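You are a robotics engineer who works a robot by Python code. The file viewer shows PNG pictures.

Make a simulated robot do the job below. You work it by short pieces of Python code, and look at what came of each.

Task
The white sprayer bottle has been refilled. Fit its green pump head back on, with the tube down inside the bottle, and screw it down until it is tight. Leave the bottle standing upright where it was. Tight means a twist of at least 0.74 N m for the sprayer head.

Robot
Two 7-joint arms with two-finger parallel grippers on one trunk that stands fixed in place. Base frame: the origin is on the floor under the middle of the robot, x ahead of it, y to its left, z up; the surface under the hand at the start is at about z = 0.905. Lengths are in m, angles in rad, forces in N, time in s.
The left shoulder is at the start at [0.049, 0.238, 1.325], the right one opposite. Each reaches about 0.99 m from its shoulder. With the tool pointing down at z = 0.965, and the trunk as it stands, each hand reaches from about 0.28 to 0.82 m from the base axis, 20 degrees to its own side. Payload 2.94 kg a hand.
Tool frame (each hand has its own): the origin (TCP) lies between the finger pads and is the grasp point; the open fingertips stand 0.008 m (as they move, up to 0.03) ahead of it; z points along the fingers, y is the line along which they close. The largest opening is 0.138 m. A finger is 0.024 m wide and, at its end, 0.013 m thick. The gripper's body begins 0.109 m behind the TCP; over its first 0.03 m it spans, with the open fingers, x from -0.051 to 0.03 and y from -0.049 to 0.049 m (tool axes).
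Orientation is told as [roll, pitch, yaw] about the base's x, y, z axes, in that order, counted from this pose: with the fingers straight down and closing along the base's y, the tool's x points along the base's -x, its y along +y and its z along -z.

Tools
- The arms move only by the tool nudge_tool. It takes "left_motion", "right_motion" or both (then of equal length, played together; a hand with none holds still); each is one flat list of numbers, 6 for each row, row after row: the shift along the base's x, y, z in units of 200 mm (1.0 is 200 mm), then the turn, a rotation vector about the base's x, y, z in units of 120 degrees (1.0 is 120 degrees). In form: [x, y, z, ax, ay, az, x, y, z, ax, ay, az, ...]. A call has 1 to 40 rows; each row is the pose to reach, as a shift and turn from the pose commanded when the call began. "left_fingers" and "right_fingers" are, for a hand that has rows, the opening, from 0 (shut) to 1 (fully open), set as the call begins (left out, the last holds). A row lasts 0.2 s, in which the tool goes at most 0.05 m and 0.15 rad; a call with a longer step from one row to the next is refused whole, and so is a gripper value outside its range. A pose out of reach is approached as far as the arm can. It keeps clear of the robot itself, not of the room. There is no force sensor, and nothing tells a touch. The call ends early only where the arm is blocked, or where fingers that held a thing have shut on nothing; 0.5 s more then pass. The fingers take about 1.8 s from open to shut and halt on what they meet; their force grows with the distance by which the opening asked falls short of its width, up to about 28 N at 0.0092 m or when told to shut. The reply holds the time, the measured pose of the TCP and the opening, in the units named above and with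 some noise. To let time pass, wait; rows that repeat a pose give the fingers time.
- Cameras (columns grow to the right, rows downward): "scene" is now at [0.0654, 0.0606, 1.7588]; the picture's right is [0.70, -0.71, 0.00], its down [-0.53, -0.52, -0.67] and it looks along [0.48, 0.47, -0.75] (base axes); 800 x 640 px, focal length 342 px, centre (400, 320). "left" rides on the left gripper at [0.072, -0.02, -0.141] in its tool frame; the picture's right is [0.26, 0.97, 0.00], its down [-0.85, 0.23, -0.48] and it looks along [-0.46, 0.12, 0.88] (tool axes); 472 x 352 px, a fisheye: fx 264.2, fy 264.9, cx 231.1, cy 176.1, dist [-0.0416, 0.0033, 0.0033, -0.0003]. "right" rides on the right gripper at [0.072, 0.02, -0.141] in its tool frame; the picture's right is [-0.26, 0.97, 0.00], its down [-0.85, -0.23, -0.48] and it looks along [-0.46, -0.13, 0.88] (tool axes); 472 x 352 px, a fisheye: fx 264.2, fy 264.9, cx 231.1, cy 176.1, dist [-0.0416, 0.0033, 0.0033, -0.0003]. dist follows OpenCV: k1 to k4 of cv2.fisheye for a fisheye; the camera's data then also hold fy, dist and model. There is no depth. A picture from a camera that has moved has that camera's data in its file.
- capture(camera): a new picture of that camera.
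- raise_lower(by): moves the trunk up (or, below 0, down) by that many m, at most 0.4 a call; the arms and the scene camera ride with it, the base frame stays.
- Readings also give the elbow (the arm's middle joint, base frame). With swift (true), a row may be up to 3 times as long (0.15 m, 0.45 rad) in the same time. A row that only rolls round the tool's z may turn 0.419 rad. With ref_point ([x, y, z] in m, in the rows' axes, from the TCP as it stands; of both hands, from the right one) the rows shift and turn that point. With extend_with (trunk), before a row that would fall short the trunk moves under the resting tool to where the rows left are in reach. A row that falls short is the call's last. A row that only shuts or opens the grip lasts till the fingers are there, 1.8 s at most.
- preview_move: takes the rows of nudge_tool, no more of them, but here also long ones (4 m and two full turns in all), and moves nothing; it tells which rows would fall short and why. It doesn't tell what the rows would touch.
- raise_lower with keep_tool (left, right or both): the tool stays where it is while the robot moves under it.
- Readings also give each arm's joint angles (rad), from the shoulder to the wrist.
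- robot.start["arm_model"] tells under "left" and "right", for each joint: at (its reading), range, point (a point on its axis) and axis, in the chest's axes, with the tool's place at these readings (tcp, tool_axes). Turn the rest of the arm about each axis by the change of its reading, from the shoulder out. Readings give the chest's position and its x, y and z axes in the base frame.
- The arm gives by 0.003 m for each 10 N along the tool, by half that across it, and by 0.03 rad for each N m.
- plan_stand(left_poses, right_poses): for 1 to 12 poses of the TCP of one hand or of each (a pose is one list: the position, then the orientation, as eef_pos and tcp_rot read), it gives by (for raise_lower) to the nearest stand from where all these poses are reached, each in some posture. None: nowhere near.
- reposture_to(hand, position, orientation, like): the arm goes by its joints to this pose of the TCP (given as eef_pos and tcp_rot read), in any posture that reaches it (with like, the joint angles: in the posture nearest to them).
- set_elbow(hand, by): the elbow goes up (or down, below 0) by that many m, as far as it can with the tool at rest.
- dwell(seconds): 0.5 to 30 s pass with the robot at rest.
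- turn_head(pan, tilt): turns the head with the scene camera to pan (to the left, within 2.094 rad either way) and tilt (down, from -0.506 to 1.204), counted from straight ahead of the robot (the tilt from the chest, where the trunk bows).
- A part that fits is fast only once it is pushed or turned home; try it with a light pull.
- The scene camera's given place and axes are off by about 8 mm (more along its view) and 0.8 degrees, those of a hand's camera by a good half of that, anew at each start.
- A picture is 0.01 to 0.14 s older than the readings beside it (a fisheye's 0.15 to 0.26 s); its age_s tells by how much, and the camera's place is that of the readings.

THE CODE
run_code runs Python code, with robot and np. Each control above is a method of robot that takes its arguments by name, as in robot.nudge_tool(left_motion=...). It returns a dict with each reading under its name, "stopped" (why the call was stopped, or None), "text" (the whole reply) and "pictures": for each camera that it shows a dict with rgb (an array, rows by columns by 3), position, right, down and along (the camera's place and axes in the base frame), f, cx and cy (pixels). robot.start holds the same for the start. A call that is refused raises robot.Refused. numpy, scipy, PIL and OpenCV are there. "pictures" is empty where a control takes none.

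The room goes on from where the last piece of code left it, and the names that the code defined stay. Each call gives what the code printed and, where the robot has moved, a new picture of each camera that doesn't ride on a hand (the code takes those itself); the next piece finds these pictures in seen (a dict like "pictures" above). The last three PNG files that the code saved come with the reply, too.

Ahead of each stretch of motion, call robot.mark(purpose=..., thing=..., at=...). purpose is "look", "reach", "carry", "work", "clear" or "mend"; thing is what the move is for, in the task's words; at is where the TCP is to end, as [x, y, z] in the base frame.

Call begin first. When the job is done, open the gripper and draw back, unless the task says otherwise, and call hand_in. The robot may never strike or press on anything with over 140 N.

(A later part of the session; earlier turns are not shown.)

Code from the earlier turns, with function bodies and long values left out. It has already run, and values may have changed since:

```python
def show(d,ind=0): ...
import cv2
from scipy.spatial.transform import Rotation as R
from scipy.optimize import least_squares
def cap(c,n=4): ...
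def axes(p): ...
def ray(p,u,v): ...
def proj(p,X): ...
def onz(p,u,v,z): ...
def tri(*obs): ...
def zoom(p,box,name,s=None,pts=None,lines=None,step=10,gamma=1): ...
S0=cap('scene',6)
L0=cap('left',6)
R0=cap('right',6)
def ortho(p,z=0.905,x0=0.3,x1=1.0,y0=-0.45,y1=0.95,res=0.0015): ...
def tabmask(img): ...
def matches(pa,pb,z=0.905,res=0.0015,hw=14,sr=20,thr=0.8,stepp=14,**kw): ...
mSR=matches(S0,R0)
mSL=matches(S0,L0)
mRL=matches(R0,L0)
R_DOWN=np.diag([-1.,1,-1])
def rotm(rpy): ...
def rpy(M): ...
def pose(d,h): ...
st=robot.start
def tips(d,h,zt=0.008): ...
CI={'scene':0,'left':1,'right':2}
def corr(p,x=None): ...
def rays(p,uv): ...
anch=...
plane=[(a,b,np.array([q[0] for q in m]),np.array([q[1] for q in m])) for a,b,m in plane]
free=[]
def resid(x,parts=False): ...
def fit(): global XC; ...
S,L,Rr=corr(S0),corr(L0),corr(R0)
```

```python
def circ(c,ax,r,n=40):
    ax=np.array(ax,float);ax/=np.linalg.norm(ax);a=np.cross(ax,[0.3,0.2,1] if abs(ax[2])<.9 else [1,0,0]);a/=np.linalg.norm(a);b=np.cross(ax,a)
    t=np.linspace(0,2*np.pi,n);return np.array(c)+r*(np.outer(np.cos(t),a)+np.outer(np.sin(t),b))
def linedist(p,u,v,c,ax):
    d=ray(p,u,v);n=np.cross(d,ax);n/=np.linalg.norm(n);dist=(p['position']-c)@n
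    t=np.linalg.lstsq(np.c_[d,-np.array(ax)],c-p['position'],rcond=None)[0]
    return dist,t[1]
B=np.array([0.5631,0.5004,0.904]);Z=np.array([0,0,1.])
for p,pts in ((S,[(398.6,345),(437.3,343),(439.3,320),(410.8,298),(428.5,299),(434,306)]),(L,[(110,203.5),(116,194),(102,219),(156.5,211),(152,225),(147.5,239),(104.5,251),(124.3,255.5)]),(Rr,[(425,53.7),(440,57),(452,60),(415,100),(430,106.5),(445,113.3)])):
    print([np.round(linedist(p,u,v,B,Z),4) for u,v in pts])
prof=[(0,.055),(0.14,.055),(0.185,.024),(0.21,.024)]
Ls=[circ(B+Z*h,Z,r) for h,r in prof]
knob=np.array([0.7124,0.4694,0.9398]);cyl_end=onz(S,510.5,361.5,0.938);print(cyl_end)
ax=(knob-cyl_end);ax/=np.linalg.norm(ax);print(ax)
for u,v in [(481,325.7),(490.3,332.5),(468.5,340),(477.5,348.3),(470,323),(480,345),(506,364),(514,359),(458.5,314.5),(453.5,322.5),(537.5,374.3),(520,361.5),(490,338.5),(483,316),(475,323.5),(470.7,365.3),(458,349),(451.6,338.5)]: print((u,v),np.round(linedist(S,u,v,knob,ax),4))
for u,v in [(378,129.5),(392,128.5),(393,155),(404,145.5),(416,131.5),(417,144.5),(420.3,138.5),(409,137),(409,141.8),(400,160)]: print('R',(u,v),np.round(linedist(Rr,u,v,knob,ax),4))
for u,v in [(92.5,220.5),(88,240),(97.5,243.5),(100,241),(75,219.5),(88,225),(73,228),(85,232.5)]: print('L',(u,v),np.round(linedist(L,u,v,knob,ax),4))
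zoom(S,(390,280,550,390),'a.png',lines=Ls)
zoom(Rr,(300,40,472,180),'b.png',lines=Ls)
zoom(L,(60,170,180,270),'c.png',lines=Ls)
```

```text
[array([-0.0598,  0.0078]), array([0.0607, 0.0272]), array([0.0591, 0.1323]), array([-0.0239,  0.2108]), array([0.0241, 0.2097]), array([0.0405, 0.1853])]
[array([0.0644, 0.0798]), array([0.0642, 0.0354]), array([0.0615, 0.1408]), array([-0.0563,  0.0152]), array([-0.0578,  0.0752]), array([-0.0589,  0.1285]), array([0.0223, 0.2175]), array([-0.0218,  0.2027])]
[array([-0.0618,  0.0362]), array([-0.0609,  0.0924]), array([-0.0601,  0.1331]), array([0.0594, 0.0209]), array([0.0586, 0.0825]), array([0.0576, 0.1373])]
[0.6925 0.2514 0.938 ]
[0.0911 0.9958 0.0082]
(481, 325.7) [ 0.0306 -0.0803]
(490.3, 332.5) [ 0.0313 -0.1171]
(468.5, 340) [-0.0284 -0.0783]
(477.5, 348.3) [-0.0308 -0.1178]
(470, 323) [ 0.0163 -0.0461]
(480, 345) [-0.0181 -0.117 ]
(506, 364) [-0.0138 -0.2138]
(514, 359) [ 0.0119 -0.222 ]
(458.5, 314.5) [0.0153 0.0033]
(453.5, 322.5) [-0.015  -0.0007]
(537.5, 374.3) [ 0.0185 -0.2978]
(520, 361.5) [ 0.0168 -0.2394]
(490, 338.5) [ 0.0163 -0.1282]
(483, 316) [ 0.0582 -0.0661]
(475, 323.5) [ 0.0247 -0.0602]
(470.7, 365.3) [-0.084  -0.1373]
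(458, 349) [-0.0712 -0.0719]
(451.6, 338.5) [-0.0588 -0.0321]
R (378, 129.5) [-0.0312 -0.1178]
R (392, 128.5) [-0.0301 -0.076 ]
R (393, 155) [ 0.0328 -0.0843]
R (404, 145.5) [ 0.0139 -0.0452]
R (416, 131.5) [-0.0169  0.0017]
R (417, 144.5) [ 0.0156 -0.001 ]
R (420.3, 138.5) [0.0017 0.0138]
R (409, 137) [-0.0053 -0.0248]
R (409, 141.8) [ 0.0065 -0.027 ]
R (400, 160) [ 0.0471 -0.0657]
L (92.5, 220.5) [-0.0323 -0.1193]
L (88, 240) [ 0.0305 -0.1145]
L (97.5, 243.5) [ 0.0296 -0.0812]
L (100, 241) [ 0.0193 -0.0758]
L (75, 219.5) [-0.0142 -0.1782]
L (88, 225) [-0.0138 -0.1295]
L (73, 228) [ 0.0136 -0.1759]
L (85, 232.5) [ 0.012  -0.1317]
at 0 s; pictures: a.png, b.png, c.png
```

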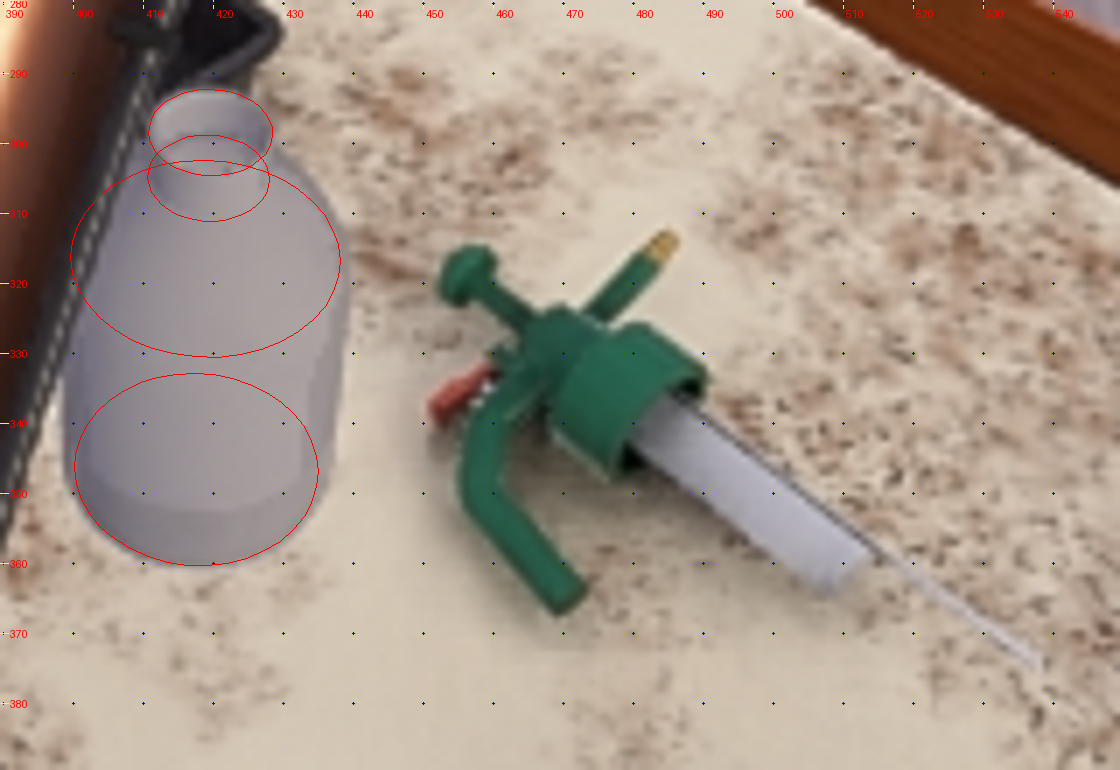

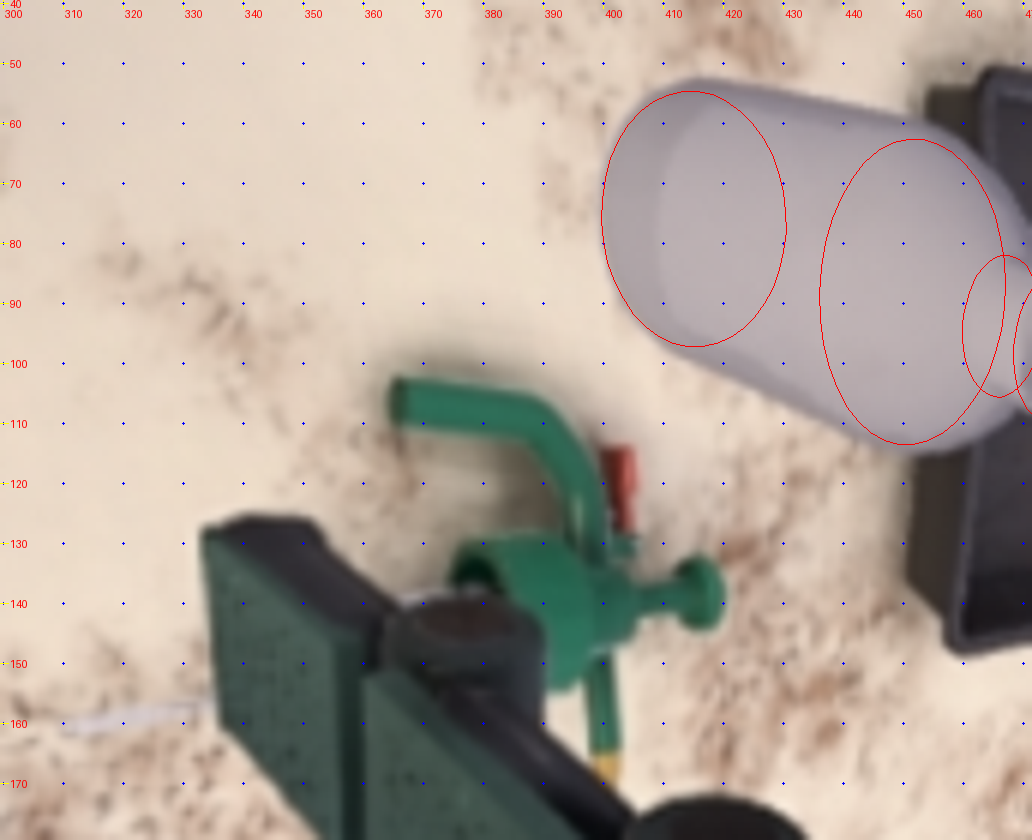

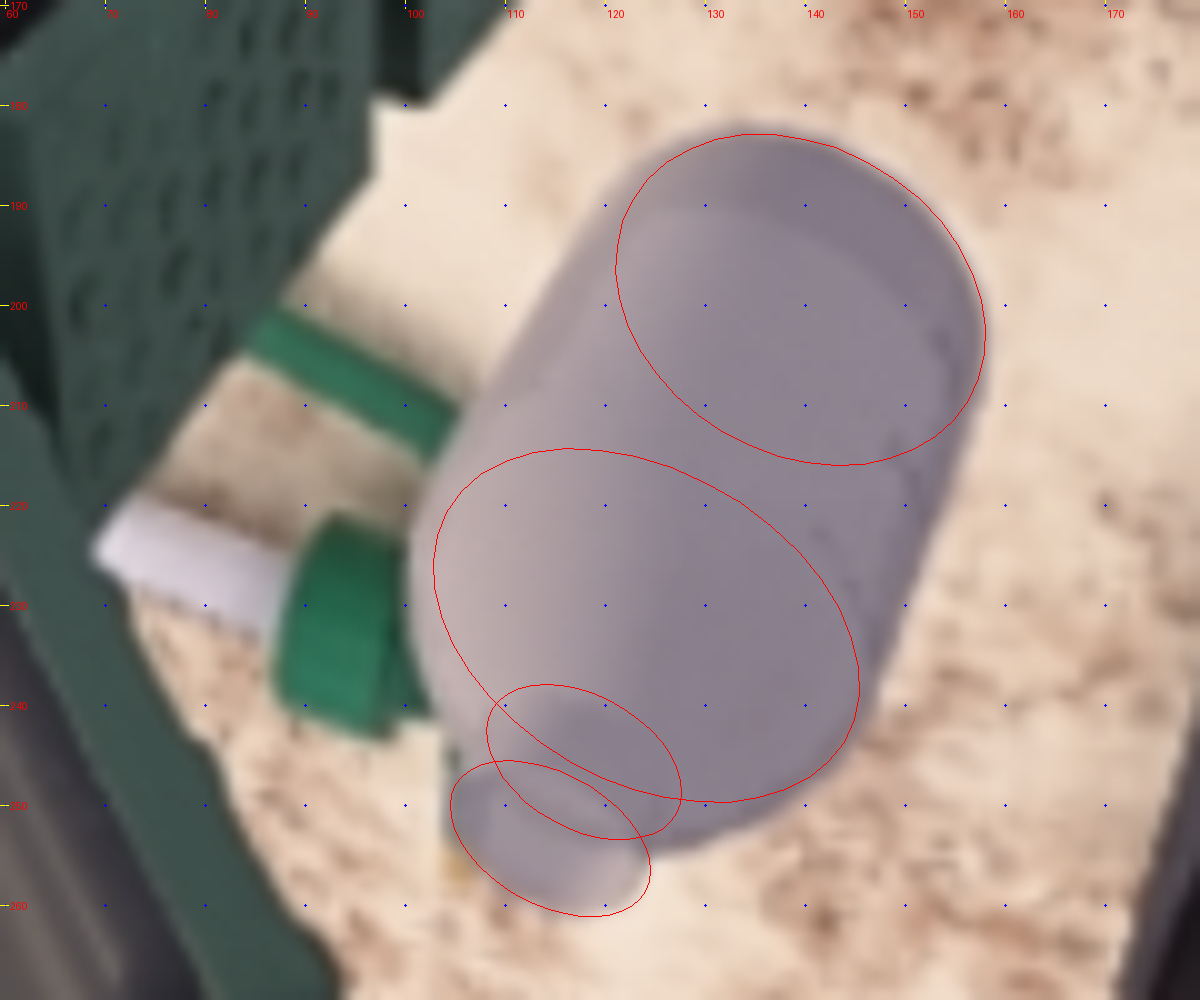

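```python
# finger geometry in tool frame from right cam
P,M=pose(st,'right')
def toolpt(p,u,v,x,P=P,M=M):
    o=M.T@(p['position']-P);d=M.T@ray(p,u,v);return o+d*(x-o[0])/d[0]
for u,v,x in [(333,127.6,.012),(356,145,.012),(356,182,-.012),(361,152,.012),(361,190,-.012),(386,225,-.012),(393,187,.012),(420,186,.013),(377,146,.013)]: print(toolpt(Rr,u,v,x))
AM=st['arm_model']
def fk(h,q,d=None,dz=0):
    d=d or st;m=AM[h];T=np.eye(4);pts=[]
    for i in range(7):
        pts.append((T@np.r_[m['point'][i],1])[:3])
        Ri=R.from_rotvec(np.array(m['axis'][i])*(q[i]-m['at'][i])).as_matrix();Ti=np.eye(4);Ti[:3,:3]=Ri;Ti[:3,3]=m['point'][i]-Ri@m['point'][i];T=T@Ti
    C=np.array(d['chest axes']).T;c=np.array(d['chest position'])+[0,0,dz]
    return c+C@(T@np.r_[m['tcp'],1])[:3],C@T[:3,:3]@np.array(m['tool_axes']).T,np.array(pts)@C.T+c
for h in('left','right'): print(fk(h,st[h+'_joint angles']))
def frame(z,xhint):
    z=np.array(z,float);z/=np.linalg.norm(z);x=np.array(xhint,float);x=x-z*(x@z);x/=np.linalg.norm(x);return np.c_[x,np.cross(z,x),z]
def side(az,tilt):
    az,tilt=np.radians([az,tilt]);return frame([np.cos(az)*np.cos(tilt),np.sin(az)*np.cos(tilt),-np.sin(tilt)],Z)
capc=knob-ax*0.0985;print('cap',capc)
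def pickM(al,roll):
    a=np.array([ax[0],ax[1],0]);a/=np.linalg.norm(a)
    dn=R.from_rotvec(-a*np.radians(roll)).apply(-Z);al=np.radians(al)
    return frame(dn*np.cos(al)-a*np.sin(al),a)
def PL(p,M): return list(map(float,np.r_[p,rpy(M)]))
for al,ro in [(0,0),(20,0),(20,6),(20,14)]:
    Mp=pickM(al,ro);print(al,ro,Mp[:,2],robot.plan_stand(left_poses=[PL(capc-0.013*Mp[:,2],Mp)])['text'])
for az,ti in [(55,0),(55,10),(55,20),(65,15),(75,15),(65,25)]:
    Mr=side(az,ti);print(az,ti,robot.plan_stand(right_poses=[PL(B+Z*.08+0.006*Mr[:,2],Mr)])['text'])
```

```text
[0.012  0.0705 0.0084]
[ 0.012   0.0728 -0.0231]
[-0.012   0.0723 -0.0223]
[ 0.012   0.0717 -0.032 ]
[-0.012   0.0717 -0.0312]
[-0.012   0.0718 -0.0633]
[ 0.012   0.071  -0.0672]
[ 0.013   0.0816 -0.073 ]
[ 0.013   0.0819 -0.0316]
(array([0.1888, 0.6587, 1.3425]), array([[-0.9999, -0.0009,  0.001 ],
       [-0.0008,  1.    ,  0.0009],
       [-0.001 ,  0.0009, -0.9999]]), array([[0.03  , 0.1752, 1.2917],
       [0.0479, 0.2386, 1.3254],
       [0.1314, 0.2558, 1.3986],
       [0.3143, 0.3248, 1.5759],
       [0.2698, 0.4285, 1.5981],
       [0.1885, 0.6585, 1.5995],
       [0.1886, 0.6586, 1.5445]]))
(array([0.5071, 0.0468, 1.3067]), array([[-1.    , -0.0001, -0.0006],
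       [-0.0002,  1.    ,  0.0016],
       [ 0.0006,  0.0016, -1.    ]]), array([[ 0.03  , -0.1746,  1.2918],
       [ 0.0501, -0.239 ,  1.322 ],
       [ 0.1457, -0.2579,  1.3779],
       [ 0.3756, -0.2708,  1.5071],
       [ 0.4519, -0.1896,  1.5357],
       [ 0.5072,  0.0464,  1.5637],
       [ 0.5073,  0.0465,  1.5087]]))
cap [0.7034 0.3713 0.939 ]
0 0 [ 0.  0. -1.] by: -0.3
20 0 [-0.0311 -0.3406 -0.9397] by: -0.3
20 6 [ 0.0667 -0.3495 -0.9345] by: -0.3
20 14 [ 0.1952 -0.3613 -0.9118] by: -0.3
code9:29: UserWarning: Gimbal lock detected. Setting third angle to zero since it is not possible to uniquely determine all angles.
  Mr=side(az,ti);print(az,ti,robot.plan_stand(right_poses=[PL(B+Z*.08+0.006*Mr[:,2],Mr)])['text'])
55 0 by: -0.3
55 10 by: -0.3
55 20 by: -0.3
65 15 by: -0.3
75 15 by: -0.3
65 25 by: -0.3
at 0 s; pictures: scene
```

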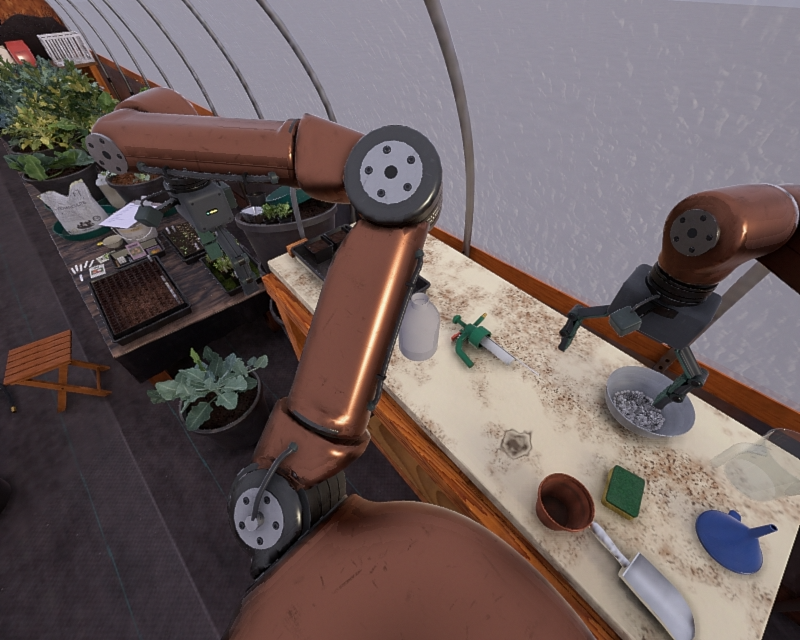

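```python
import warnings;warnings.filterwarnings('ignore')
def ik(h,p,M,q0,d=None,dz=0,w=0.002):
    rg=np.array(AM[h]['range']);q0=np.clip(q0,rg[:,0]+1e-3,rg[:,1]-1e-3)
    def f(q):
        a,b,_=fk(h,q,d,dz);return np.r_[a-p,0.3*R.from_matrix(b@M.T).as_rotvec(),w*(q-q0)]
    r=least_squares(f,q0,bounds=(rg[:,0],rg[:,1]));return r.x,np.linalg.norm(r.fun[:6]),fk(h,r.x,d,dz)[2]
CMD={h:pose(st,h) for h in('left','right')}
def rows(h,poses):
    p0,M0=CMD[h];out=[];prev=np.zeros(3)
    for p,M in poses:
        rv=R.from_matrix(M@M0.T).as_rotvec();n=np.linalg.norm(rv)
        if n>1e-6:
            alt=rv*(1-2*np.pi/n)
            if np.linalg.norm(alt-prev)<np.linalg.norm(rv-prev): rv=alt
        prev=rv
        out+=list((p-p0)/0.2)+list(rv/np.radians(120))
    return [float(v) for v in out]
for dz in (0,-0.1,-0.2):
  for al,ro in [(0,0),(20,0),(20,8)]:
    Mp=pickM(al,ro);q,e,pts=ik('left',capc-0.013*Mp[:,2],Mp,st['left_joint angles'],dz=dz);print(dz,al,ro,q,round(e,4),pts[3],pts[5])
  for az,ti in [(55,10),(55,20),(70,15)]:
    Mr=side(az,ti);q,e,pts=ik('right',B+Z*.08+0.006*Mr[:,2],Mr,st['right_joint angles'],dz=dz);print(dz,'R',az,ti,q,round(e,4),pts[3],pts[5])
Mp=pickM(20,5);pp=capc-0.013*Mp[:,2]
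print(robot.preview_move(left_motion=rows('left',[(pp+Z*.25,Mp),(pp+Z*.1,Mp),(pp,Mp)]))['text'])
Mr=side(60,12);pr=B+Z*.08
print(robot.preview_move(right_motion=rows('right',[(pr-Mr[:,2]*.2,Mr),(pr-Mr[:,2]*.1,Mr),(pr,Mr)]))['text'])
```

```text
0 0 0 [1.6914 0.059  2.2175 1.1884 1.4304 1.266  0.5807] 0.0 [0.4216 0.1725 1.3085] [0.7034 0.3712 1.209 ]
0 20 0 [1.5922 0.3054 2.3253 0.924  1.488  1.4995 0.5636] 0.0 [0.4268 0.2707 1.2953] [0.7117 0.4632 1.1928]
0 20 8 [1.669  0.2481 2.3872 1.1724 1.5842 1.3908 0.3475] 0.0 [0.4282 0.2402 1.3164] [0.6766 0.4664 1.1903]
0 R 55 10 [ 1.3368 -0.4014 -1.7816  0.4363 -0.9665 -0.3335 -0.4713] 0.0052 [ 0.3045 -0.0103  1.1558] [0.42   0.2934 1.0304]
0 R 55 20 [ 1.303  -0.4014 -1.6282  0.5522 -0.2925 -0.2838 -1.3104] 0.0002 [ 0.3026 -0.0112  1.1513] [0.4278 0.307  1.0699]
0 R 70 15 [ 1.1401 -0.4014 -1.2579  0.6021  0.4019 -0.0139 -2.5714] 0.0024 [ 0.2911 -0.0222  1.1198] [0.4804 0.2705 1.0503]
-0.1 0 0 [1.8341 0.0785 2.1699 1.2346 1.343  1.3862 0.5776] 0.0 [0.4164 0.1635 1.2654] [0.7034 0.3712 1.209 ]
-0.1 20 0 [1.7509 0.3182 2.2814 1.0059 1.4077 1.607  0.5654] 0.0 [0.4252 0.2573 1.2581] [0.7118 0.4632 1.1928]
-0.1 20 8 [1.8296 0.2704 2.3417 1.2381 1.4789 1.4865 0.3773] 0.0 [0.4221 0.2302 1.2808] [0.6766 0.4664 1.1903]
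-0.1 R 55 10 [ 1.2019 -0.3398 -1.2699  0.789  -0.4752 -0.38   -1.5749] 0.0001 [ 0.3124 -0.0352  1.0343] [0.4213 0.2979 1.0275]
-0.1 R 55 20 [ 1.5254 -0.2483 -1.6047  0.9132  0.0959 -0.4772 -1.5164] 0.0001 [ 0.3525 -0.0345  1.122 ] [0.4278 0.3072 1.0698]
-0.1 R 70 15 [ 1.3825 -0.2358 -1.4222  0.7019 -0.5358  0.0052 -1.2523] 0.0001 [ 0.3498 -0.0505  1.0842] [0.4802 0.2725 1.0489]
-0.2 0 0 [1.9456 0.1265 2.0989 1.1853 1.2617 1.528  0.6083] 0.0 [0.4077 0.1684 1.2142] [0.7034 0.3712 1.209 ]
-0.2 20 0 [1.8672 0.3625 2.2151 0.9647 1.3488 1.7367 0.6213] 0.0 [0.416  0.2606 1.2079] [0.7117 0.4632 1.1927]
-0.2 20 8 [1.9559 0.3102 2.2757 1.2081 1.3868 1.6013 0.4477] 0.0 [0.4092 0.2311 1.2334] [0.6766 0.4664 1.1903]
-0.2 R 55 10 [ 1.5125 -0.1956 -1.4168  1.0187 -0.1009 -0.5377 -1.5226] 0.0001 [ 0.3643 -0.05    1.0276] [0.4213 0.2979 1.0275]
-0.2 R 55 20 [ 1.4155 -0.3116 -0.689   0.8923 -2.6941  0.6987  0.3893] 0.0001 [ 0.3445 -0.0283  1.0109] [0.4279 0.3071 1.0698]
-0.2 R 70 15 [ 1.6843 -0.1014 -1.608   0.8995 -0.2526 -0.0788 -1.1129] 0.0001 [ 0.382  -0.063   1.0872] [0.4802 0.2725 1.0489]
every row is in reach
every row is in reach
at 0 s; pictures: scene
```

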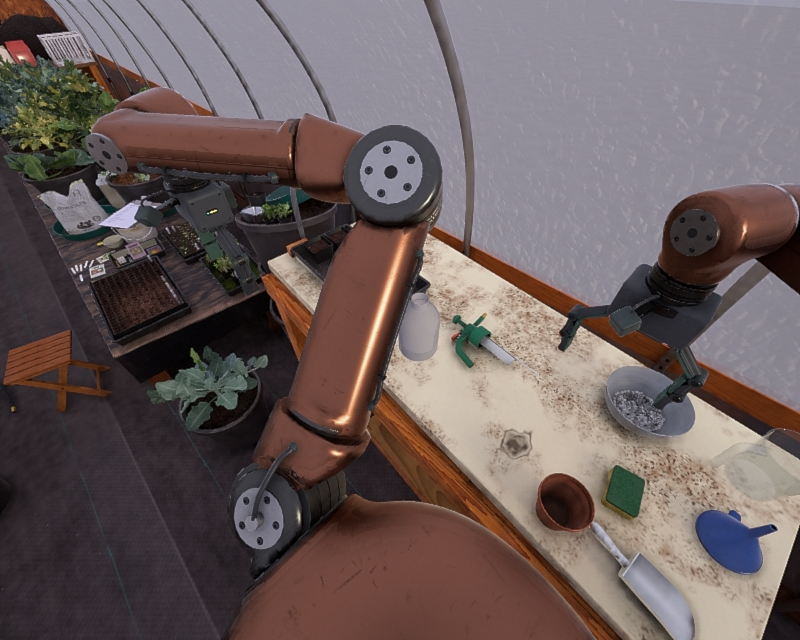

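```python
from scipy.spatial.transform import Slerp
def bez(ctrl,t):
    c=[np.array(x,float) for x in ctrl]
    while len(c)>1: c=[a*(1-t)+b*t for a,b in zip(c[:-1],c[1:])]
    return c[0]
def slerp(M0,M1,t): return R.from_rotvec(R.from_matrix(M1@M0.T).as_rotvec()*t).as_matrix()@M0
def sm(t,a=0,b=1):
    t=np.clip((t-a)/(b-a),0,1);return t*t*(3-2*t)
def sample(fs,vp=0.042,vr=0.13,ramp=3,nmin=2):
    ts=np.linspace(0,1,401);cost=np.zeros(400)
    for f in fs:
        ps=[f(t) for t in ts]
        c=[max(np.linalg.norm(b[0]-a[0])/vp,R.from_matrix(b[1]@a[1].T).magnitude()/vr) for a,b in zip(ps[:-1],ps[1:])]
        cost=np.maximum(cost,c)
    cum=np.r_[0,np.cumsum(cost+1e-9)];n=nmin
    while True:
        w=np.array([min(1,(i+1)/(ramp+1),(n-i)/(ramp+1)) for i in range(n)])
        if w.sum()>=cum[-1]: break
        n+=1
    tt=np.interp(np.cumsum(w)/w.sum()*cum[-1],cum,ts)
    return [[f(t) for t in tt] for f in fs]
def gpts(h,op):
    g=lambda x,y,z:np.stack(np.meshgrid(x,y,z),-1).reshape(-1,3);ls=np.linspace
    o=op/2;cy=-0.02 if h=='left' else 0.02
    tip=0.03-0.022*(op/0.138)**2
    return np.vstack([g([-.012,.012],[-o-.013,-o,o,o+.013],ls(tip-.03,tip,3)),g([-.014,.014],[-o-.022,-o,o,o+.022],ls(tip-.09,tip-.035,5)),
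      g(ls(-.051,.03,5),ls(-.049,.049,5),[-.109,-.125]),g(ls(-.055,.045,5),ls(-.06,.06,5),ls(-.27,-.14,7)),g(ls(.055,.1,3),[cy-.02,cy+.02],[-.135,-.175])])
def bdist(X):
    r=np.hypot(X[:,0]-B[0],X[:,1]-B[1]);h=X[:,2]-B[2]
    hs=np.linspace(0,.21,43);rs=np.interp(hs,[0,.14,.16,.175,.188,.21],[.06,.06,.054,.043,.024,.024])
    return np.min(np.hypot(np.maximum(r[:,None]-rs,0),h[:,None]-hs))
def clear(h,poses,op,extra=None):
    G=gpts(h,op)
    if extra is not None: G=np.vstack([G,extra])
    return np.array([[bdist(p+G@M.T),(p+G@M.T)[:,2].min()-.904] for p,M in poses]).T
def brief(r):
    print('t',r['time_s'],'stopped',r['stopped'],'chest',r['chest position'])
    for h in('left','right'):
        p,M=pose(r,h);print(h,p,'dp mm',(p-CMD[h][0])*1000,'dr',R.from_matrix(M@CMD[h][1].T).as_rotvec(),'open',r[h+'_opening'],'\n   q',r[h+'_joint angles'],'elbow',r[h+'_elbow'])
def go(left=None,right=None,lf=None,rf=None,quiet=False,**kw):
    global last
    if left is not None: kw['left_motion']=rows('left',left)
    if right is not None: kw['right_motion']=rows('right',right)
    if lf is not None: kw['left_fingers']=float(lf)
    if rf is not None: kw['right_fingers']=float(rf)
    last=robot.nudge_tool(**kw)
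    if left is not None: CMD['left']=left[-1]
    if right is not None: CMD['right']=right[-1]
    if not quiet: print(last['text'])
    return last
robot.mark(purpose='reach',thing='green pump head',at=[0.707,0.376,0.951])
last=robot.raise_lower(by=-0.10);print(last['text'])
```

```text
time_s: 1.9
left_eef_pos: [0.1887, 0.6583, 1.2425]
left_tcp_rot: [0.0, -0.001, -0.001]
left_opening: 0.1379
left_joint angles: [2.018, 0.731, 1.227, 1.902, 0.97, 1.827, 0.726]
left_elbow: [0.3728, 0.3721, 1.393]
right_eef_pos: [0.5068, 0.0479, 1.2067]
right_tcp_rot: [0.0, -0.002, -0.001]
right_opening: 0.1378
right_joint angles: [1.943, 0.583, -1.126, 1.283, -1.281, 1.871, -1.95]
right_elbow: [0.4184, -0.2702, 1.353]
trunk travel left (down, up): [-0.362, 0.372]
chest position: [0.0282, 0.0004, 1.1915]
chest axes: [[0.997, 0.0, -0.0771], [0.0, 1.0, -0.0002], [0.0771, 0.0002, 0.997]]
head pan, tilt: [0.777, 0.84]
at 2 s; pictures: scene
```

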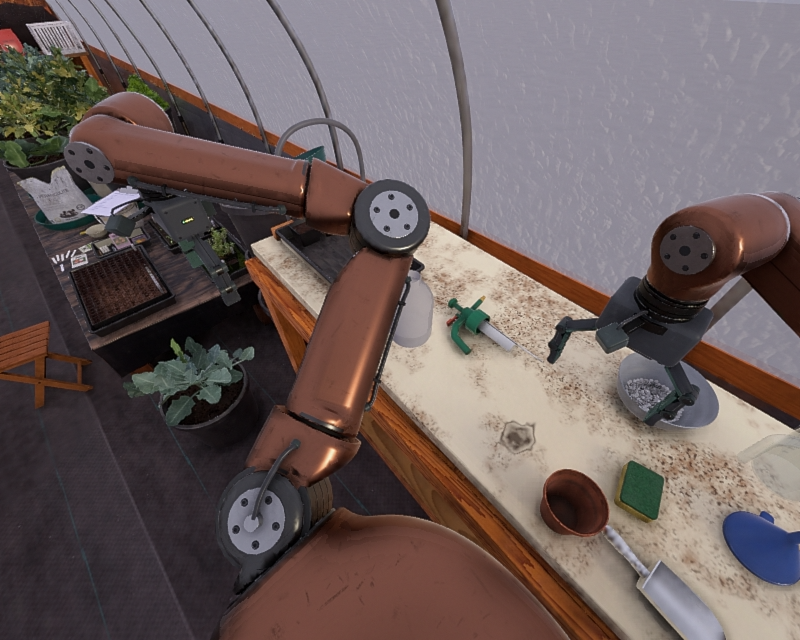

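```python
CMD={h:pose(last,h) for h in('left','right')}
def capc_(c,n=5):
    p=cap(c,n);p['cam']=c;return p
S1,L1,R1=capc_('scene'),capc_('left'),capc_('right');d1=last
def addplane(a,b,**kw):
    m=matches(corr(a),corr(b),z=0.905+XC[18],sr=6,**kw)
    print(len(m),np.median([q[3]-q[2] for q in m],0)*1000 if m else None)
    if len(m)>4:
        m=m[::max(1,len(m)//80)]
        plane.append((a,b,np.array([q[0] for q in m]),np.array([q[1] for q in m])))
for a,b in((S1,S0),(R1,R0),(L1,L0),(S1,R1),(S1,L1)): addplane(a,b)
Mp=pickM(20,3);capc=np.array([0.7034,0.3713,0.937]);pp=capc-0.012*Mp[:,2]
p0,M0=CMD['left'];pre=pp-0.09*Mp[:,2]+[0.004,-0.015,0]
f=lambda t:(bez([p0,[0.52,0.47,1.27],[0.74,0.36,1.28],pre],t),slerp(M0,Mp,sm(t,0,0.85)))
path1,=sample([f]);print(len(path1));print(clear('left',path1,0.1).round(3));print(clear('left',[(pp,Mp)],0.09))
def track(h,poses,q,d=None,ev=3):
    for i,(p,M) in enumerate(poses):
        q,e,pts=ik(h,p,M,q,d or last)
        if i%ev==0 or i==len(poses)-1: print(i,q.round(2),round(e,4),pts[3].round(2),pts[5].round(2))
    return q
q=track('left',path1+[(pp,Mp)],last['left_joint angles'])
for phi in (20,0,-20):
    Mi=side(phi,20);top=np.array([B[0],B[1],1.345])-0.012*Mi[:,2]
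    f2=lambda t:(bez([pp,pp+[0,-0.02,.2],[0.70,0.38,1.38],top],t),slerp(Mp,Mi,sm(t,.15,0.9)))
    path2,=sample([f2]);print('phi',phi)
    Me=side(phi-50,20)
    seq=[(top-Z*.1,Mi),(top-Z*.225,Mi),(np.array([B[0],B[1],1.12])-.012*Me[:,2],Me)]
    track('left',path2+seq,q)
    print(robot.preview_move(left_motion=rows('left',path1[3::4]+[(pre,Mp),(pp,Mp)]+path2[1::2]+[path2[-1]]+seq))['text'])
```

```text
474 [-0.3188 -0.299   0.    ]
435 [ 1.1506 -0.2435  0.    ]
133 [-0.9101  1.2398  0.    ]
258 [-1.466  -0.0521  0.    ]
62 [ 2.0709 -3.8697  0.    ]
23
[[0.35  0.334 0.31  0.281 0.252 0.224 0.197 0.163 0.136 0.122 0.115 0.111 0.11  0.117 0.113 0.108 0.102 0.1   0.088 0.072 0.06  0.052 0.047]
 [0.321 0.322 0.324 0.326 0.328 0.33  0.33  0.33  0.329 0.327 0.325 0.321 0.316 0.31  0.302 0.291 0.273 0.244 0.206 0.165 0.134 0.114 0.104]]
[[0.0314]
 [0.0178]]
0 [2.01 0.71 1.23 1.91 0.97 1.84 0.74] 0.0 [0.38 0.36 1.39] [0.2  0.65 1.5 ]
3 [1.99 0.53 1.24 1.93 0.98 1.92 0.84] 0.0 [0.41 0.3  1.38] [0.28 0.61 1.51]
6 [2.02 0.34 1.32 1.86 1.05 2.01 0.91] 0.0 [0.41 0.23 1.37] [0.37 0.56 1.51]
9 [2.11 0.25 1.51 1.71 1.15 2.01 0.9 ] 0.0 [0.4  0.19 1.38] [0.47 0.52 1.51]
12 [2.13 0.25 1.68 1.52 1.26 2.01 0.8 ] 0.0 [0.4  0.19 1.39] [0.55 0.5  1.49]
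15 [2.09 0.3  1.82 1.28 1.37 2.   0.66] 0.0 [0.41 0.22 1.37] [0.63 0.49 1.46]
18 [1.95 0.33 1.95 1.07 1.49 1.93 0.54] 0.0 [0.43 0.24 1.32] [0.7  0.48 1.38]
21 [1.85 0.28 2.01 1.15 1.56 1.82 0.47] 0.0 [0.44 0.23 1.28] [0.7  0.48 1.28]
23 [1.75 0.19 2.08 1.23 1.63 1.7  0.41] 0.0 [0.45 0.21 1.23] [0.7  0.46 1.19]
phi 20
0 [1.76 0.19 2.07 1.23 1.63 1.72 0.42] 0.0 [0.44 0.21 1.24] [0.7  0.46 1.2 ]
3 [1.88 0.22 2.   1.22 1.55 1.83 0.46] 0.0 [0.44 0.21 1.28] [0.7  0.46 1.29]
6 [2.04 0.11 1.85 1.38 1.48 1.77 0.25] 0.0 [0.42 0.15 1.33] [0.66 0.41 1.41]
9 [ 2.12 -0.05  1.75  1.61  1.52  1.61 -0.06] 0.0 [0.39 0.09 1.34] [0.6  0.36 1.46]
12 [ 2.15 -0.19  1.67  1.86  1.67  1.44 -0.41] 0.0 [0.37 0.04 1.33] [0.53 0.33 1.47]
15 [ 2.12 -0.28  1.63  2.1   1.96  1.34 -0.84] 0.0 [0.36 0.02 1.31] [0.46 0.33 1.46]
18 [ 2.06 -0.21  1.61  2.31  2.32  1.47 -1.34] 0.0 [0.38 0.04 1.3 ] [0.37 0.37 1.44]
21 [ 2.08 -0.09  1.6   2.37  2.31  1.6  -1.48] 0.0 [0.39 0.08 1.33] [0.33 0.41 1.44]
24 [ 2.08  0.58  2.26  2.08  1.95  2.01 -2.62] 0.0 [0.4  0.31 1.38] [0.34 0.63 1.21]
left hand would fall short: row 21 (row 21: joint 3, 4, 5 at its end (1 is at the shoulder); short by 0.023 m and 0.017 rad; another posture of the arm reaches the last pose; with extend_with the robot looks for a place from which the rows are in reach)
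phi 0
0 [1.76 0.19 2.07 1.23 1.63 1.72 0.42] 0.0 [0.44 0.21 1.24] [0.7  0.46 1.2 ]
3 [1.88 0.22 2.   1.22 1.55 1.83 0.46] 0.0 [0.44 0.21 1.29] [0.7  0.46 1.29]
6 [2.04 0.12 1.87 1.4  1.51 1.77 0.18] 0.0 [0.42 0.16 1.34] [0.65 0.42 1.4 ]
9 [ 2.13 -0.01  1.79  1.64  1.58  1.64 -0.18] 0.0 [0.39 0.1  1.35] [0.59 0.38 1.45]
12 [ 2.17 -0.11  1.75  1.87  1.75  1.54 -0.59] 0.0 [0.38 0.07 1.35] [0.53 0.37 1.47]
15 [ 2.17 -0.14  1.73  2.06  2.01  1.53 -1.03] 0.0 [0.37 0.06 1.34] [0.46 0.38 1.46]
18 [ 2.14 -0.06  1.73  2.19  2.28  1.69 -1.49] 0.0 [0.39 0.08 1.35] [0.39 0.43 1.44]
21 [ 2.15  0.13  1.69  2.25  2.25  1.9  -1.75] 0.0 [0.4  0.15 1.38] [0.32 0.49 1.44]
24 [ 1.86  0.11  2.18  2.4   2.72  1.96 -2.07] 0.0 [0.44 0.17 1.26] [0.31 0.5  1.21]
25 [ 2.09  0.78  2.33  1.76  1.59  2.01 -2.7 ] 0.0 [0.37 0.38 1.39] [0.4  0.69 1.21]
every row is in reach
phi -20
0 [1.76 0.19 2.07 1.23 1.63 1.72 0.42] 0.0 [0.44 0.21 1.24] [0.7  0.46 1.2 ]
3 [1.88 0.22 2.01 1.22 1.55 1.82 0.46] 0.0 [0.44 0.21 1.28] [0.7  0.46 1.29]
6 [2.04 0.14 1.9  1.39 1.53 1.79 0.15] 0.0 [0.42 0.16 1.34] [0.65 0.43 1.39]
9 [ 2.12  0.05  1.84  1.61  1.61  1.7  -0.23] 0.0 [0.4  0.12 1.36] [0.6  0.41 1.44]
12 [ 2.17 -0.01  1.82  1.8   1.76  1.64 -0.64] 0.0 [0.39 0.1  1.36] [0.54 0.41 1.46]
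15 [ 2.2  -0.01  1.81  1.94  1.95  1.67 -1.07] 0.0 [0.38 0.1  1.37] [0.48 0.43 1.46]
18 [ 2.2   0.06  1.83  2.02  2.12  1.8  -1.49] 0.0 [0.39 0.12 1.38] [0.43 0.47 1.45]
21 [ 2.24  0.27  1.85  2.04  2.13  2.01 -1.93] 0.0 [0.38 0.19 1.42] [0.37 0.55 1.44]
24 [ 2.33  0.4   1.85  2.05  1.96  2.01 -2.09] 0.0 [0.36 0.23 1.46] [0.33 0.59 1.44]
27 [ 2.06  0.99  2.54  1.35  1.24  2.01 -2.66] 0.0 [0.34 0.45 1.37] [0.48 0.74 1.21]
every row is in reach
at 2 s; pictures: scene
```

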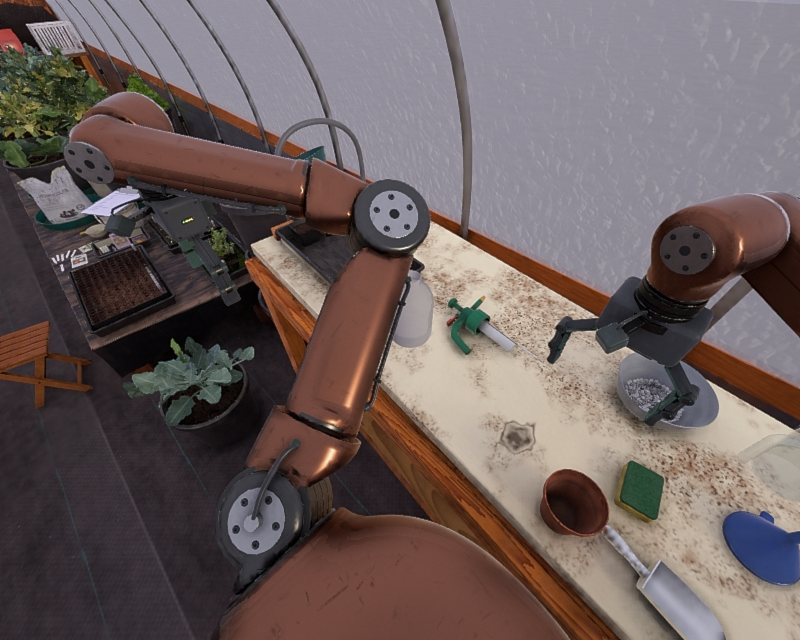

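```python
rng=np.random.default_rng(0)
def sols(h,p,M,n=40):
    rg=np.array(AM[h]['range']);out=[]
    for i in range(n):
        q,e,pts=ik(h,p,M,rng.uniform(rg[:,0],rg[:,1]),last,w=0.0005)
        if e<5e-4: out.append((np.min(np.minimum(q-rg[:,0],rg[:,1]-q)),q,pts[3]))
    return out
for nm,M in [('0',side(0,20)),('-30',side(-30,20)),('top',R_DOWN)]:
    s=sols('left',np.array([B[0],B[1],1.125]),M,30);print(nm)
    for m,q,e in sorted(s,key=lambda a:a[2][1]):
        if q[5]>0: print('  ',round(m,2),q.round(2),e.round(2))
s=sols('right',B+Z*.10,side(56,6),30)
for m,q,e in sorted(s,key=lambda a:a[2][2]): print('R ',round(m,2),q.round(2),e.round(2))
```

```text
0
   0.0 [ 1.68  0.04  2.04  2.35  2.86  2.01 -1.85] [0.44 0.17 1.19]
   0.04 [ 2.36  0.47  2.52  2.39  2.45  1.5  -2.58] [0.36 0.24 1.46]
   0.03 [ 2.39  0.5   2.54  2.39  2.44  1.47 -2.61] [0.35 0.25 1.47]
   0.0 [ 0.96  0.08  1.41  2.22 -2.78  2.01 -0.98] [0.36 0.26 0.96]
   0.0 [ 0.96  0.08  1.41  2.22 -2.78  2.01 -0.98] [0.36 0.26 0.96]
   0.05 [ 0.84  0.14  1.3   2.2  -2.68  1.96 -0.84] [0.33 0.29 0.93]
   0.39 [ 0.4   0.49  0.91  2.12 -2.31  1.6  -0.31] [0.19 0.44 0.9 ]
   0.0 [-0.02  2.57 -0.41  2.34  2.65  0.61  2.9 ] [0.11 0.46 1.49]
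   0.43 [ 0.12  0.83  0.72  2.09 -2.13  1.24 -0.  ] [0.09 0.54 0.95]
   0.44 [ 0.02  0.95  0.68  2.08 -2.08  1.12  0.09] [0.06 0.57 0.99]
   0.44 [-0.02  1.    0.67  2.07 -2.07  1.06  0.13] [0.05 0.58 1.  ]
   0.38 [ 1.77  2.17 -1.79  2.13 -2.23  0.33  0.93] [0.   0.6  1.31]
   0.35 [ 2.1   2.21 -2.08  2.11 -2.13  0.38  0.73] [-0.01  0.6   1.27]
   0.0 [-1.15  1.68  1.18  2.03 -2.18  0.37  0.89] [-0.    0.61  1.29]
   0.46 [-0.27  1.29  0.65  2.05 -2.01  0.77  0.35] [0.01 0.61 1.11]
   0.41 [-0.74  1.58  0.86  2.04 -2.06  0.47  0.67] [-0.    0.62  1.24]
   0.46 [-0.69  1.56  0.83  2.04 -2.05  0.49  0.64] [-0.    0.62  1.23]
-30
   0.14 [ 2.38  0.82  2.43  2.07  1.74  1.59 -2.7 ] [0.32 0.37 1.47]
   0.0 [ 0.68  0.47  1.15  1.73 -2.11  2.01 -0.84] [0.28 0.42 0.94]
   0.3 [ 0.2   2.27 -0.81  2.06  1.13  0.64 -2.5 ] [0.07 0.55 1.41]
   0.84 [ 0.04  1.04  0.59  1.68 -1.35  1.12 -0.7 ] [0.07 0.58 1.02]
   0.42 [ 1.77  2.14 -2.14  1.95  0.23  0.44 -1.86] [0.01 0.6  1.3 ]
   0.07 [ 2.24  2.2  -2.5   1.86 -0.15  0.48 -1.56] [0.   0.61 1.25]
   0.16 [-0.99  1.68  0.72  1.83  0.05  0.44 -1.66] [0.   0.61 1.27]
   0.55 [-0.6   1.56  0.49  1.76 -0.4   0.52 -1.28] [0.   0.62 1.21]
top
   0.26 [1.95 0.15 1.71 1.67 1.31 1.75 1.69] [0.43 0.18 1.31]
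   0.03 [1.75 0.14 1.47 1.67 1.47 1.97 1.65] [0.44 0.19 1.24]
   0.0 [-0.61  2.57  0.17  1.2  -0.51  1.32  2.89] [0.22 0.47 1.44]
   0.0 [-0.61  2.57  0.17  1.2  -0.51  1.32  2.89] [0.22 0.47 1.44]
   0.0 [-0.61  2.57  0.17  1.2  -0.51  1.32  2.89] [0.22 0.47 1.44]
R  0.0 [ 1.02 -0.4  -1.01  0.91 -0.55 -0.36 -1.97] [ 0.29 -0.03  0.98]
R  0.02 [ 1.05 -0.38 -1.04  0.91 -0.56 -0.37 -1.9 ] [ 0.3  -0.04  0.99]
R  0.03 [ 1.06 -0.37 -1.06  0.91 -0.56 -0.38 -1.86] [ 0.3  -0.04  0.99]
R  0.05 [ 1.09 -0.35 -1.11  0.91 -0.57 -0.39 -1.78] [ 0.31 -0.04  1.  ]
R  0.1 [ 1.19 -0.3  -1.23  0.91 -0.58 -0.42 -1.58] [ 0.33 -0.05  1.02]
R  0.14 [ 1.26 -0.26 -1.32  0.92 -0.57 -0.44 -1.44] [ 0.35 -0.05  1.03]
R  0.17 [ 1.36 -0.23 -1.46  0.92 -0.56 -0.48 -1.24] [ 0.36 -0.06  1.06]
R  0.02 [ 2.18 -0.38 -2.49  0.99 -0.17 -0.69  0.05] [0.32 0.04 1.26]
R  0.0 [ 2.19 -0.4  -2.52  0.99 -0.16 -0.7   0.08] [0.31 0.05 1.26]
at 2 s; pictures: none, as the robot has not moved
```

```python
fit()
P,M=pose(st,'right')
for u,v in [(681,349),(708,322),(721,299),(607,312),(618,292)]: print(toolpt(corr(S0),u,v,0.03,P,M))
P,M=pose(d1,'right');zoom(corr(S1),(530,190,780,440),'a.png',pts=P+gpts('right',.138)@M.T,step=20,gamma=.7)
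P,M=pose(d1,'left');zoom(corr(S1),(50,90,290,320),'b.png',pts=P+gpts('left',.138)@M.T,step=20,gamma=.7)
zoom(corr(L1),(0,0,472,352),'c.png',step=50)
```

```text
[[-0.0015  0.0029 -0.0028  0.008  -0.0185 -0.0021]
 [ 0.0007  0.0006  0.0015 -0.0064  0.0032  0.0005]
 [-0.0005  0.001  -0.0062  0.0087 -0.0013 -0.008 ]] [ 0.0027 -0.0002  0.0004  0.0015]
[0.37, 0.66, 0.87, 0.52, 0.48, 0.52, 0.08, 0.1, 0.13, 0.04, 0.26, 0.23, 0.29, 0.27]
[0.0013 0.0011 0.0011 0.0011 0.0015 0.0009 0.0004 0.0006 0.0013 0.0012 0.0014 0.001  0.0005 0.0006 0.0014 0.0014 0.0011 0.0011 0.0015 0.0002 0.001
 0.0004]
[ 0.03   -0.0449 -0.1197]
[ 0.03   -0.0453 -0.169 ]
[ 0.03   -0.0393 -0.2002]
[ 0.03    0.0444 -0.1187]
[ 0.03    0.046  -0.1542]
at 2 s; pictures: a.png, b.png, c.png
```

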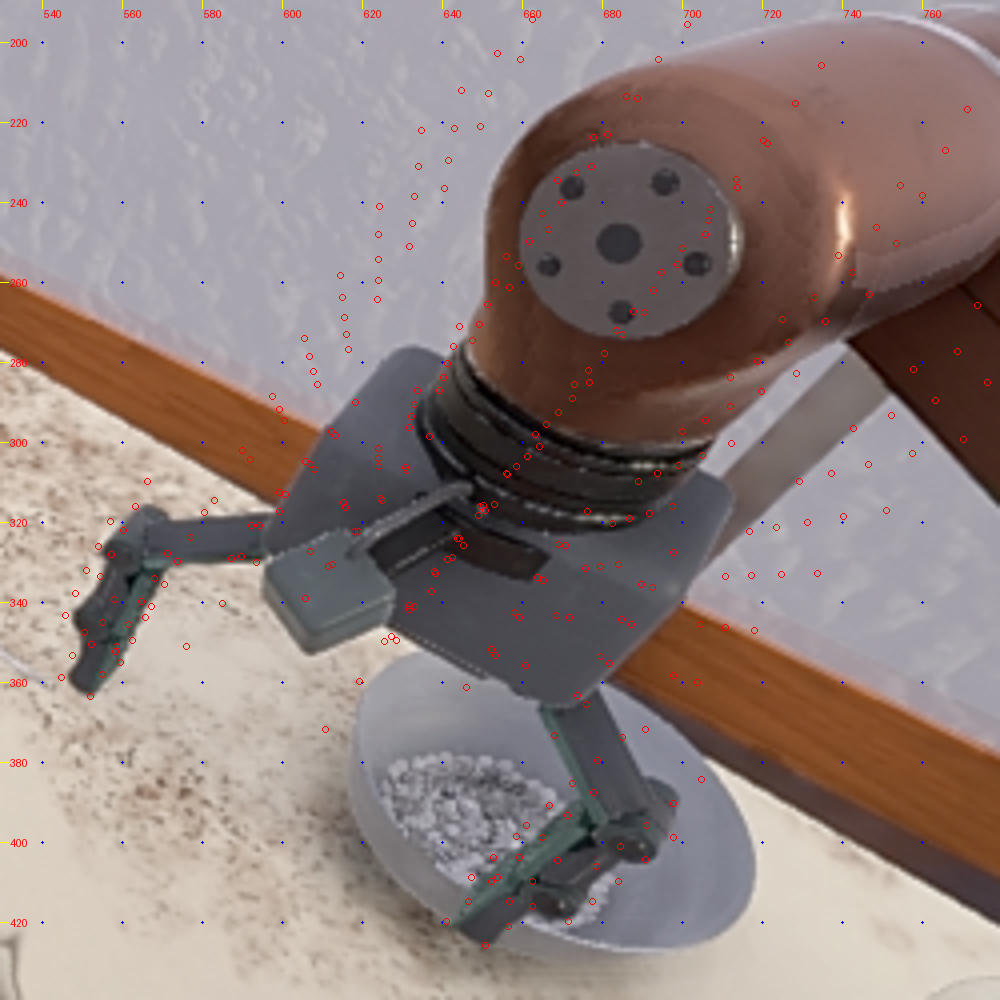

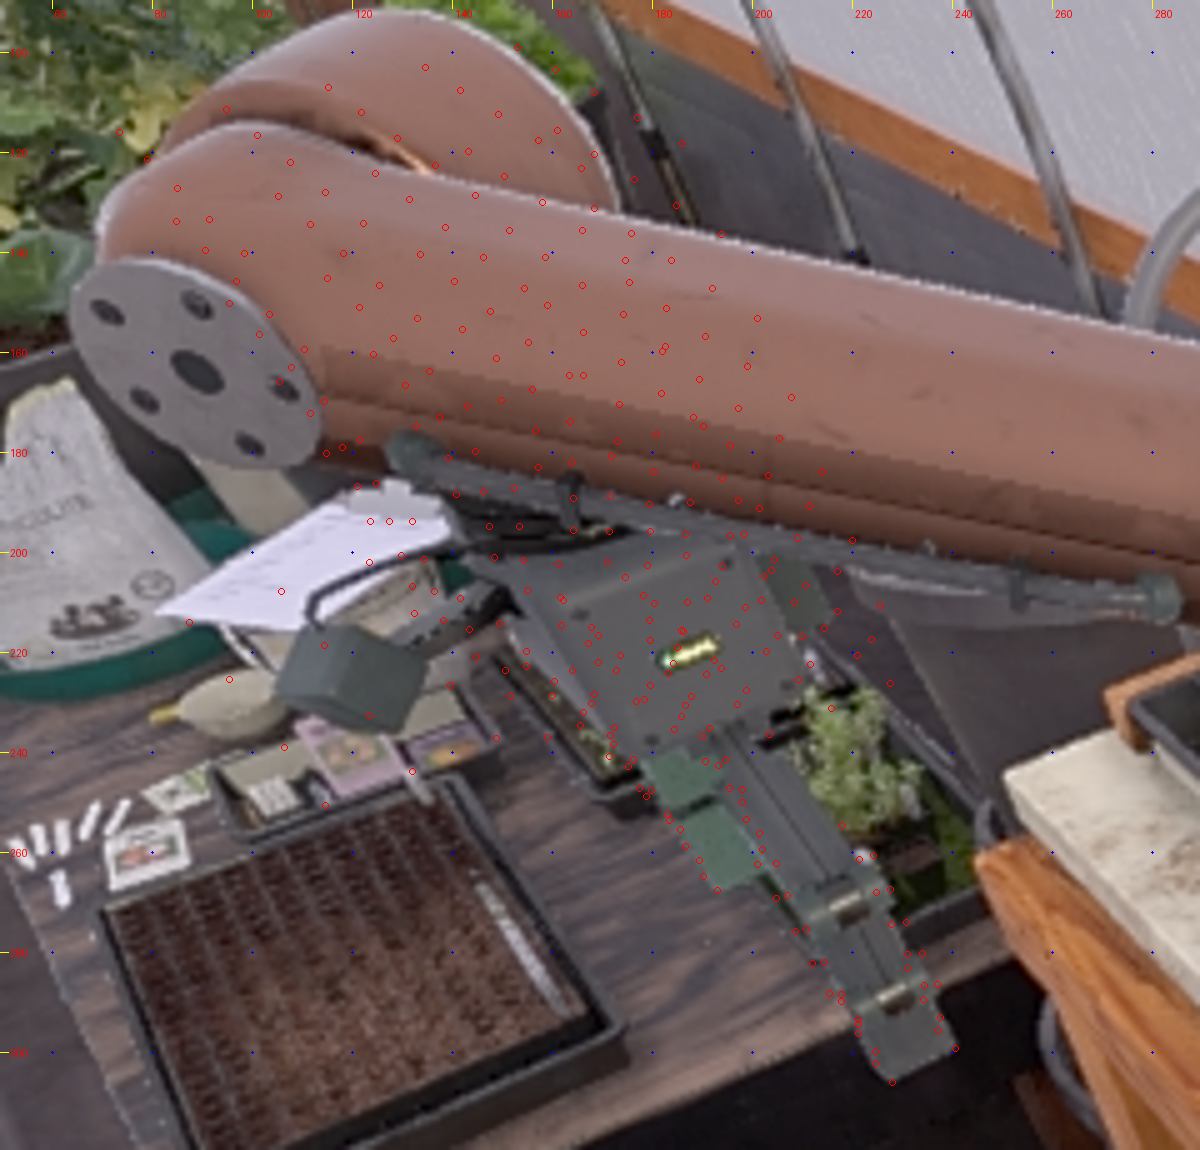

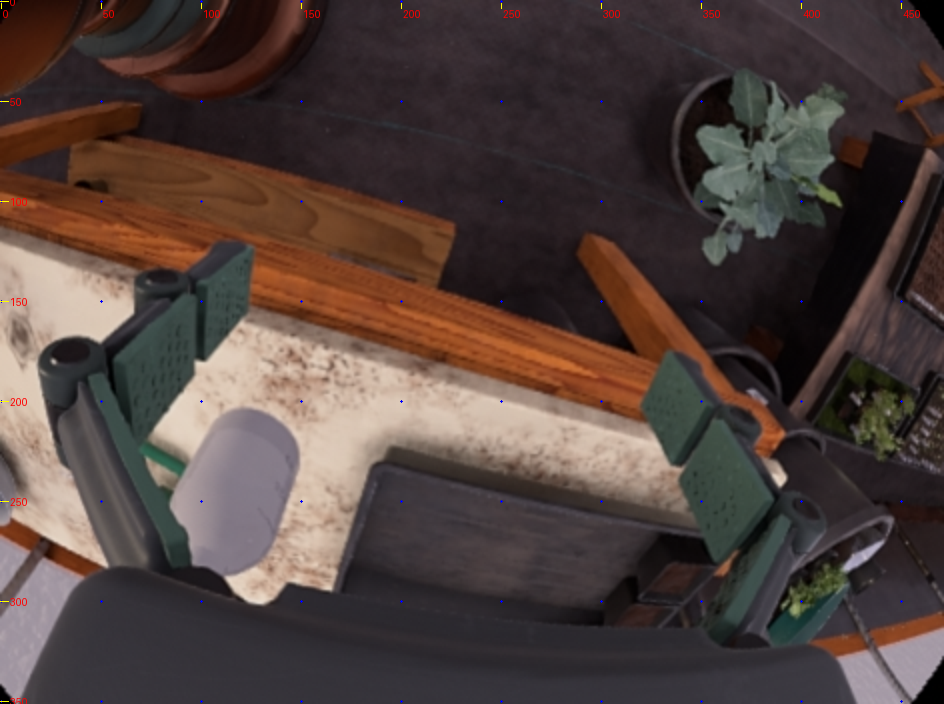

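```python
def armpts(h,q,d=None):
    p,M,pts=fk(h,q,d or last)
    q2=np.array(q,float);q2[4]+=1e-3;_,M2,_=fk(h,q2,d or last);a5=R.from_matrix(M2@M.T).as_rotvec();a5/=np.linalg.norm(a5)
    e=pts[4]+a5*((pts[5]-pts[4])@a5);u=(e-pts[4])/np.linalg.norm(e-pts[4])
    return np.vstack([np.linspace(pts[1],pts[3],8),np.linspace(pts[4]-u*.11,e,15),np.linspace(e,pts[5],3)])
q=last['left_joint angles']
for p,M in path1+[(pp,Mp)]:
    q,e,_=ik('left',p,M,q,last);print(round(bdist(armpts('left',q))-.042,3),end=' ')
robot.mark(purpose='reach',thing='green pump head',at=list(map(float,pp)))
go(left=path1,lf=0.088/0.138);brief(last)
S2,L2,R2=capc_('scene'),capc_('left'),capc_('right');d2=last
zoom(corr(L2),(0,0,472,352),'a.png',s=3,step=20,lines=[circ(knob+ax*s,ax,.031) for s in(-.079,-.118)])
zoom(corr(R2),(0,0,472,352),'b.png',step=50)
```

```text
0.304 0.302 0.3 0.303 0.309 0.317 0.329 0.339 0.343 0.341 0.336 0.328 0.319 0.308 0.296 0.281 0.262 0.235 0.203 0.168 0.141 0.122 0.113 0.041 time_s: 7.1
left_eef_pos: [0.7078, 0.3917, 1.0313]
left_tcp_rot: [0.057, -0.349, -1.677]
left_opening: 0.0878
left_joint angles: [1.953, 0.358, 2.264, 1.143, 1.332, 1.641, 0.485]
left_elbow: [0.4325, 0.2488, 1.3164]
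right_eef_pos: [0.5082, 0.0481, 1.2066]
right_tcp_rot: [-0.002, 0.0, -0.001]
right_opening: 0.1378
right_joint angles: [1.941, 0.583, -1.127, 1.283, -1.281, 1.871, -1.95]
right_elbow: [0.4188, -0.2687, 1.3543]
left joints allow a turn about the tool's z of: [3.491, -2.443]
trunk travel left (down, up): [-0.362, 0.372]
chest position: [0.0287, 0.0003, 1.1916]
chest axes: [[0.997, 0.0, -0.0775], [0.0, 1.0, -0.0002], [0.0775, 0.0002, 0.997]]
head pan, tilt: [0.777, 0.84]
t 7.1 stopped None chest [0.0287, 0.0003, 1.1916]
left [0.7078 0.3917 1.0313] dp mm [ 2.2186  0.2021 -1.4173] dr [-0.0006 -0.0012  0.0045] open 0.0878 
   q [1.953, 0.358, 2.264, 1.143, 1.332, 1.641, 0.485] elbow [0.4325, 0.2488, 1.3164]
right [0.5082 0.0481 1.2066] dp mm [ 1.4  0.2 -0.1] dr [-0.002  0.002 -0.   ] open 0.1378 
   q [1.941, 0.583, -1.127, 1.283, -1.281, 1.871, -1.95] elbow [0.4188, -0.2687, 1.3543]
at 7 s; pictures: scene, a.png, b.png
```

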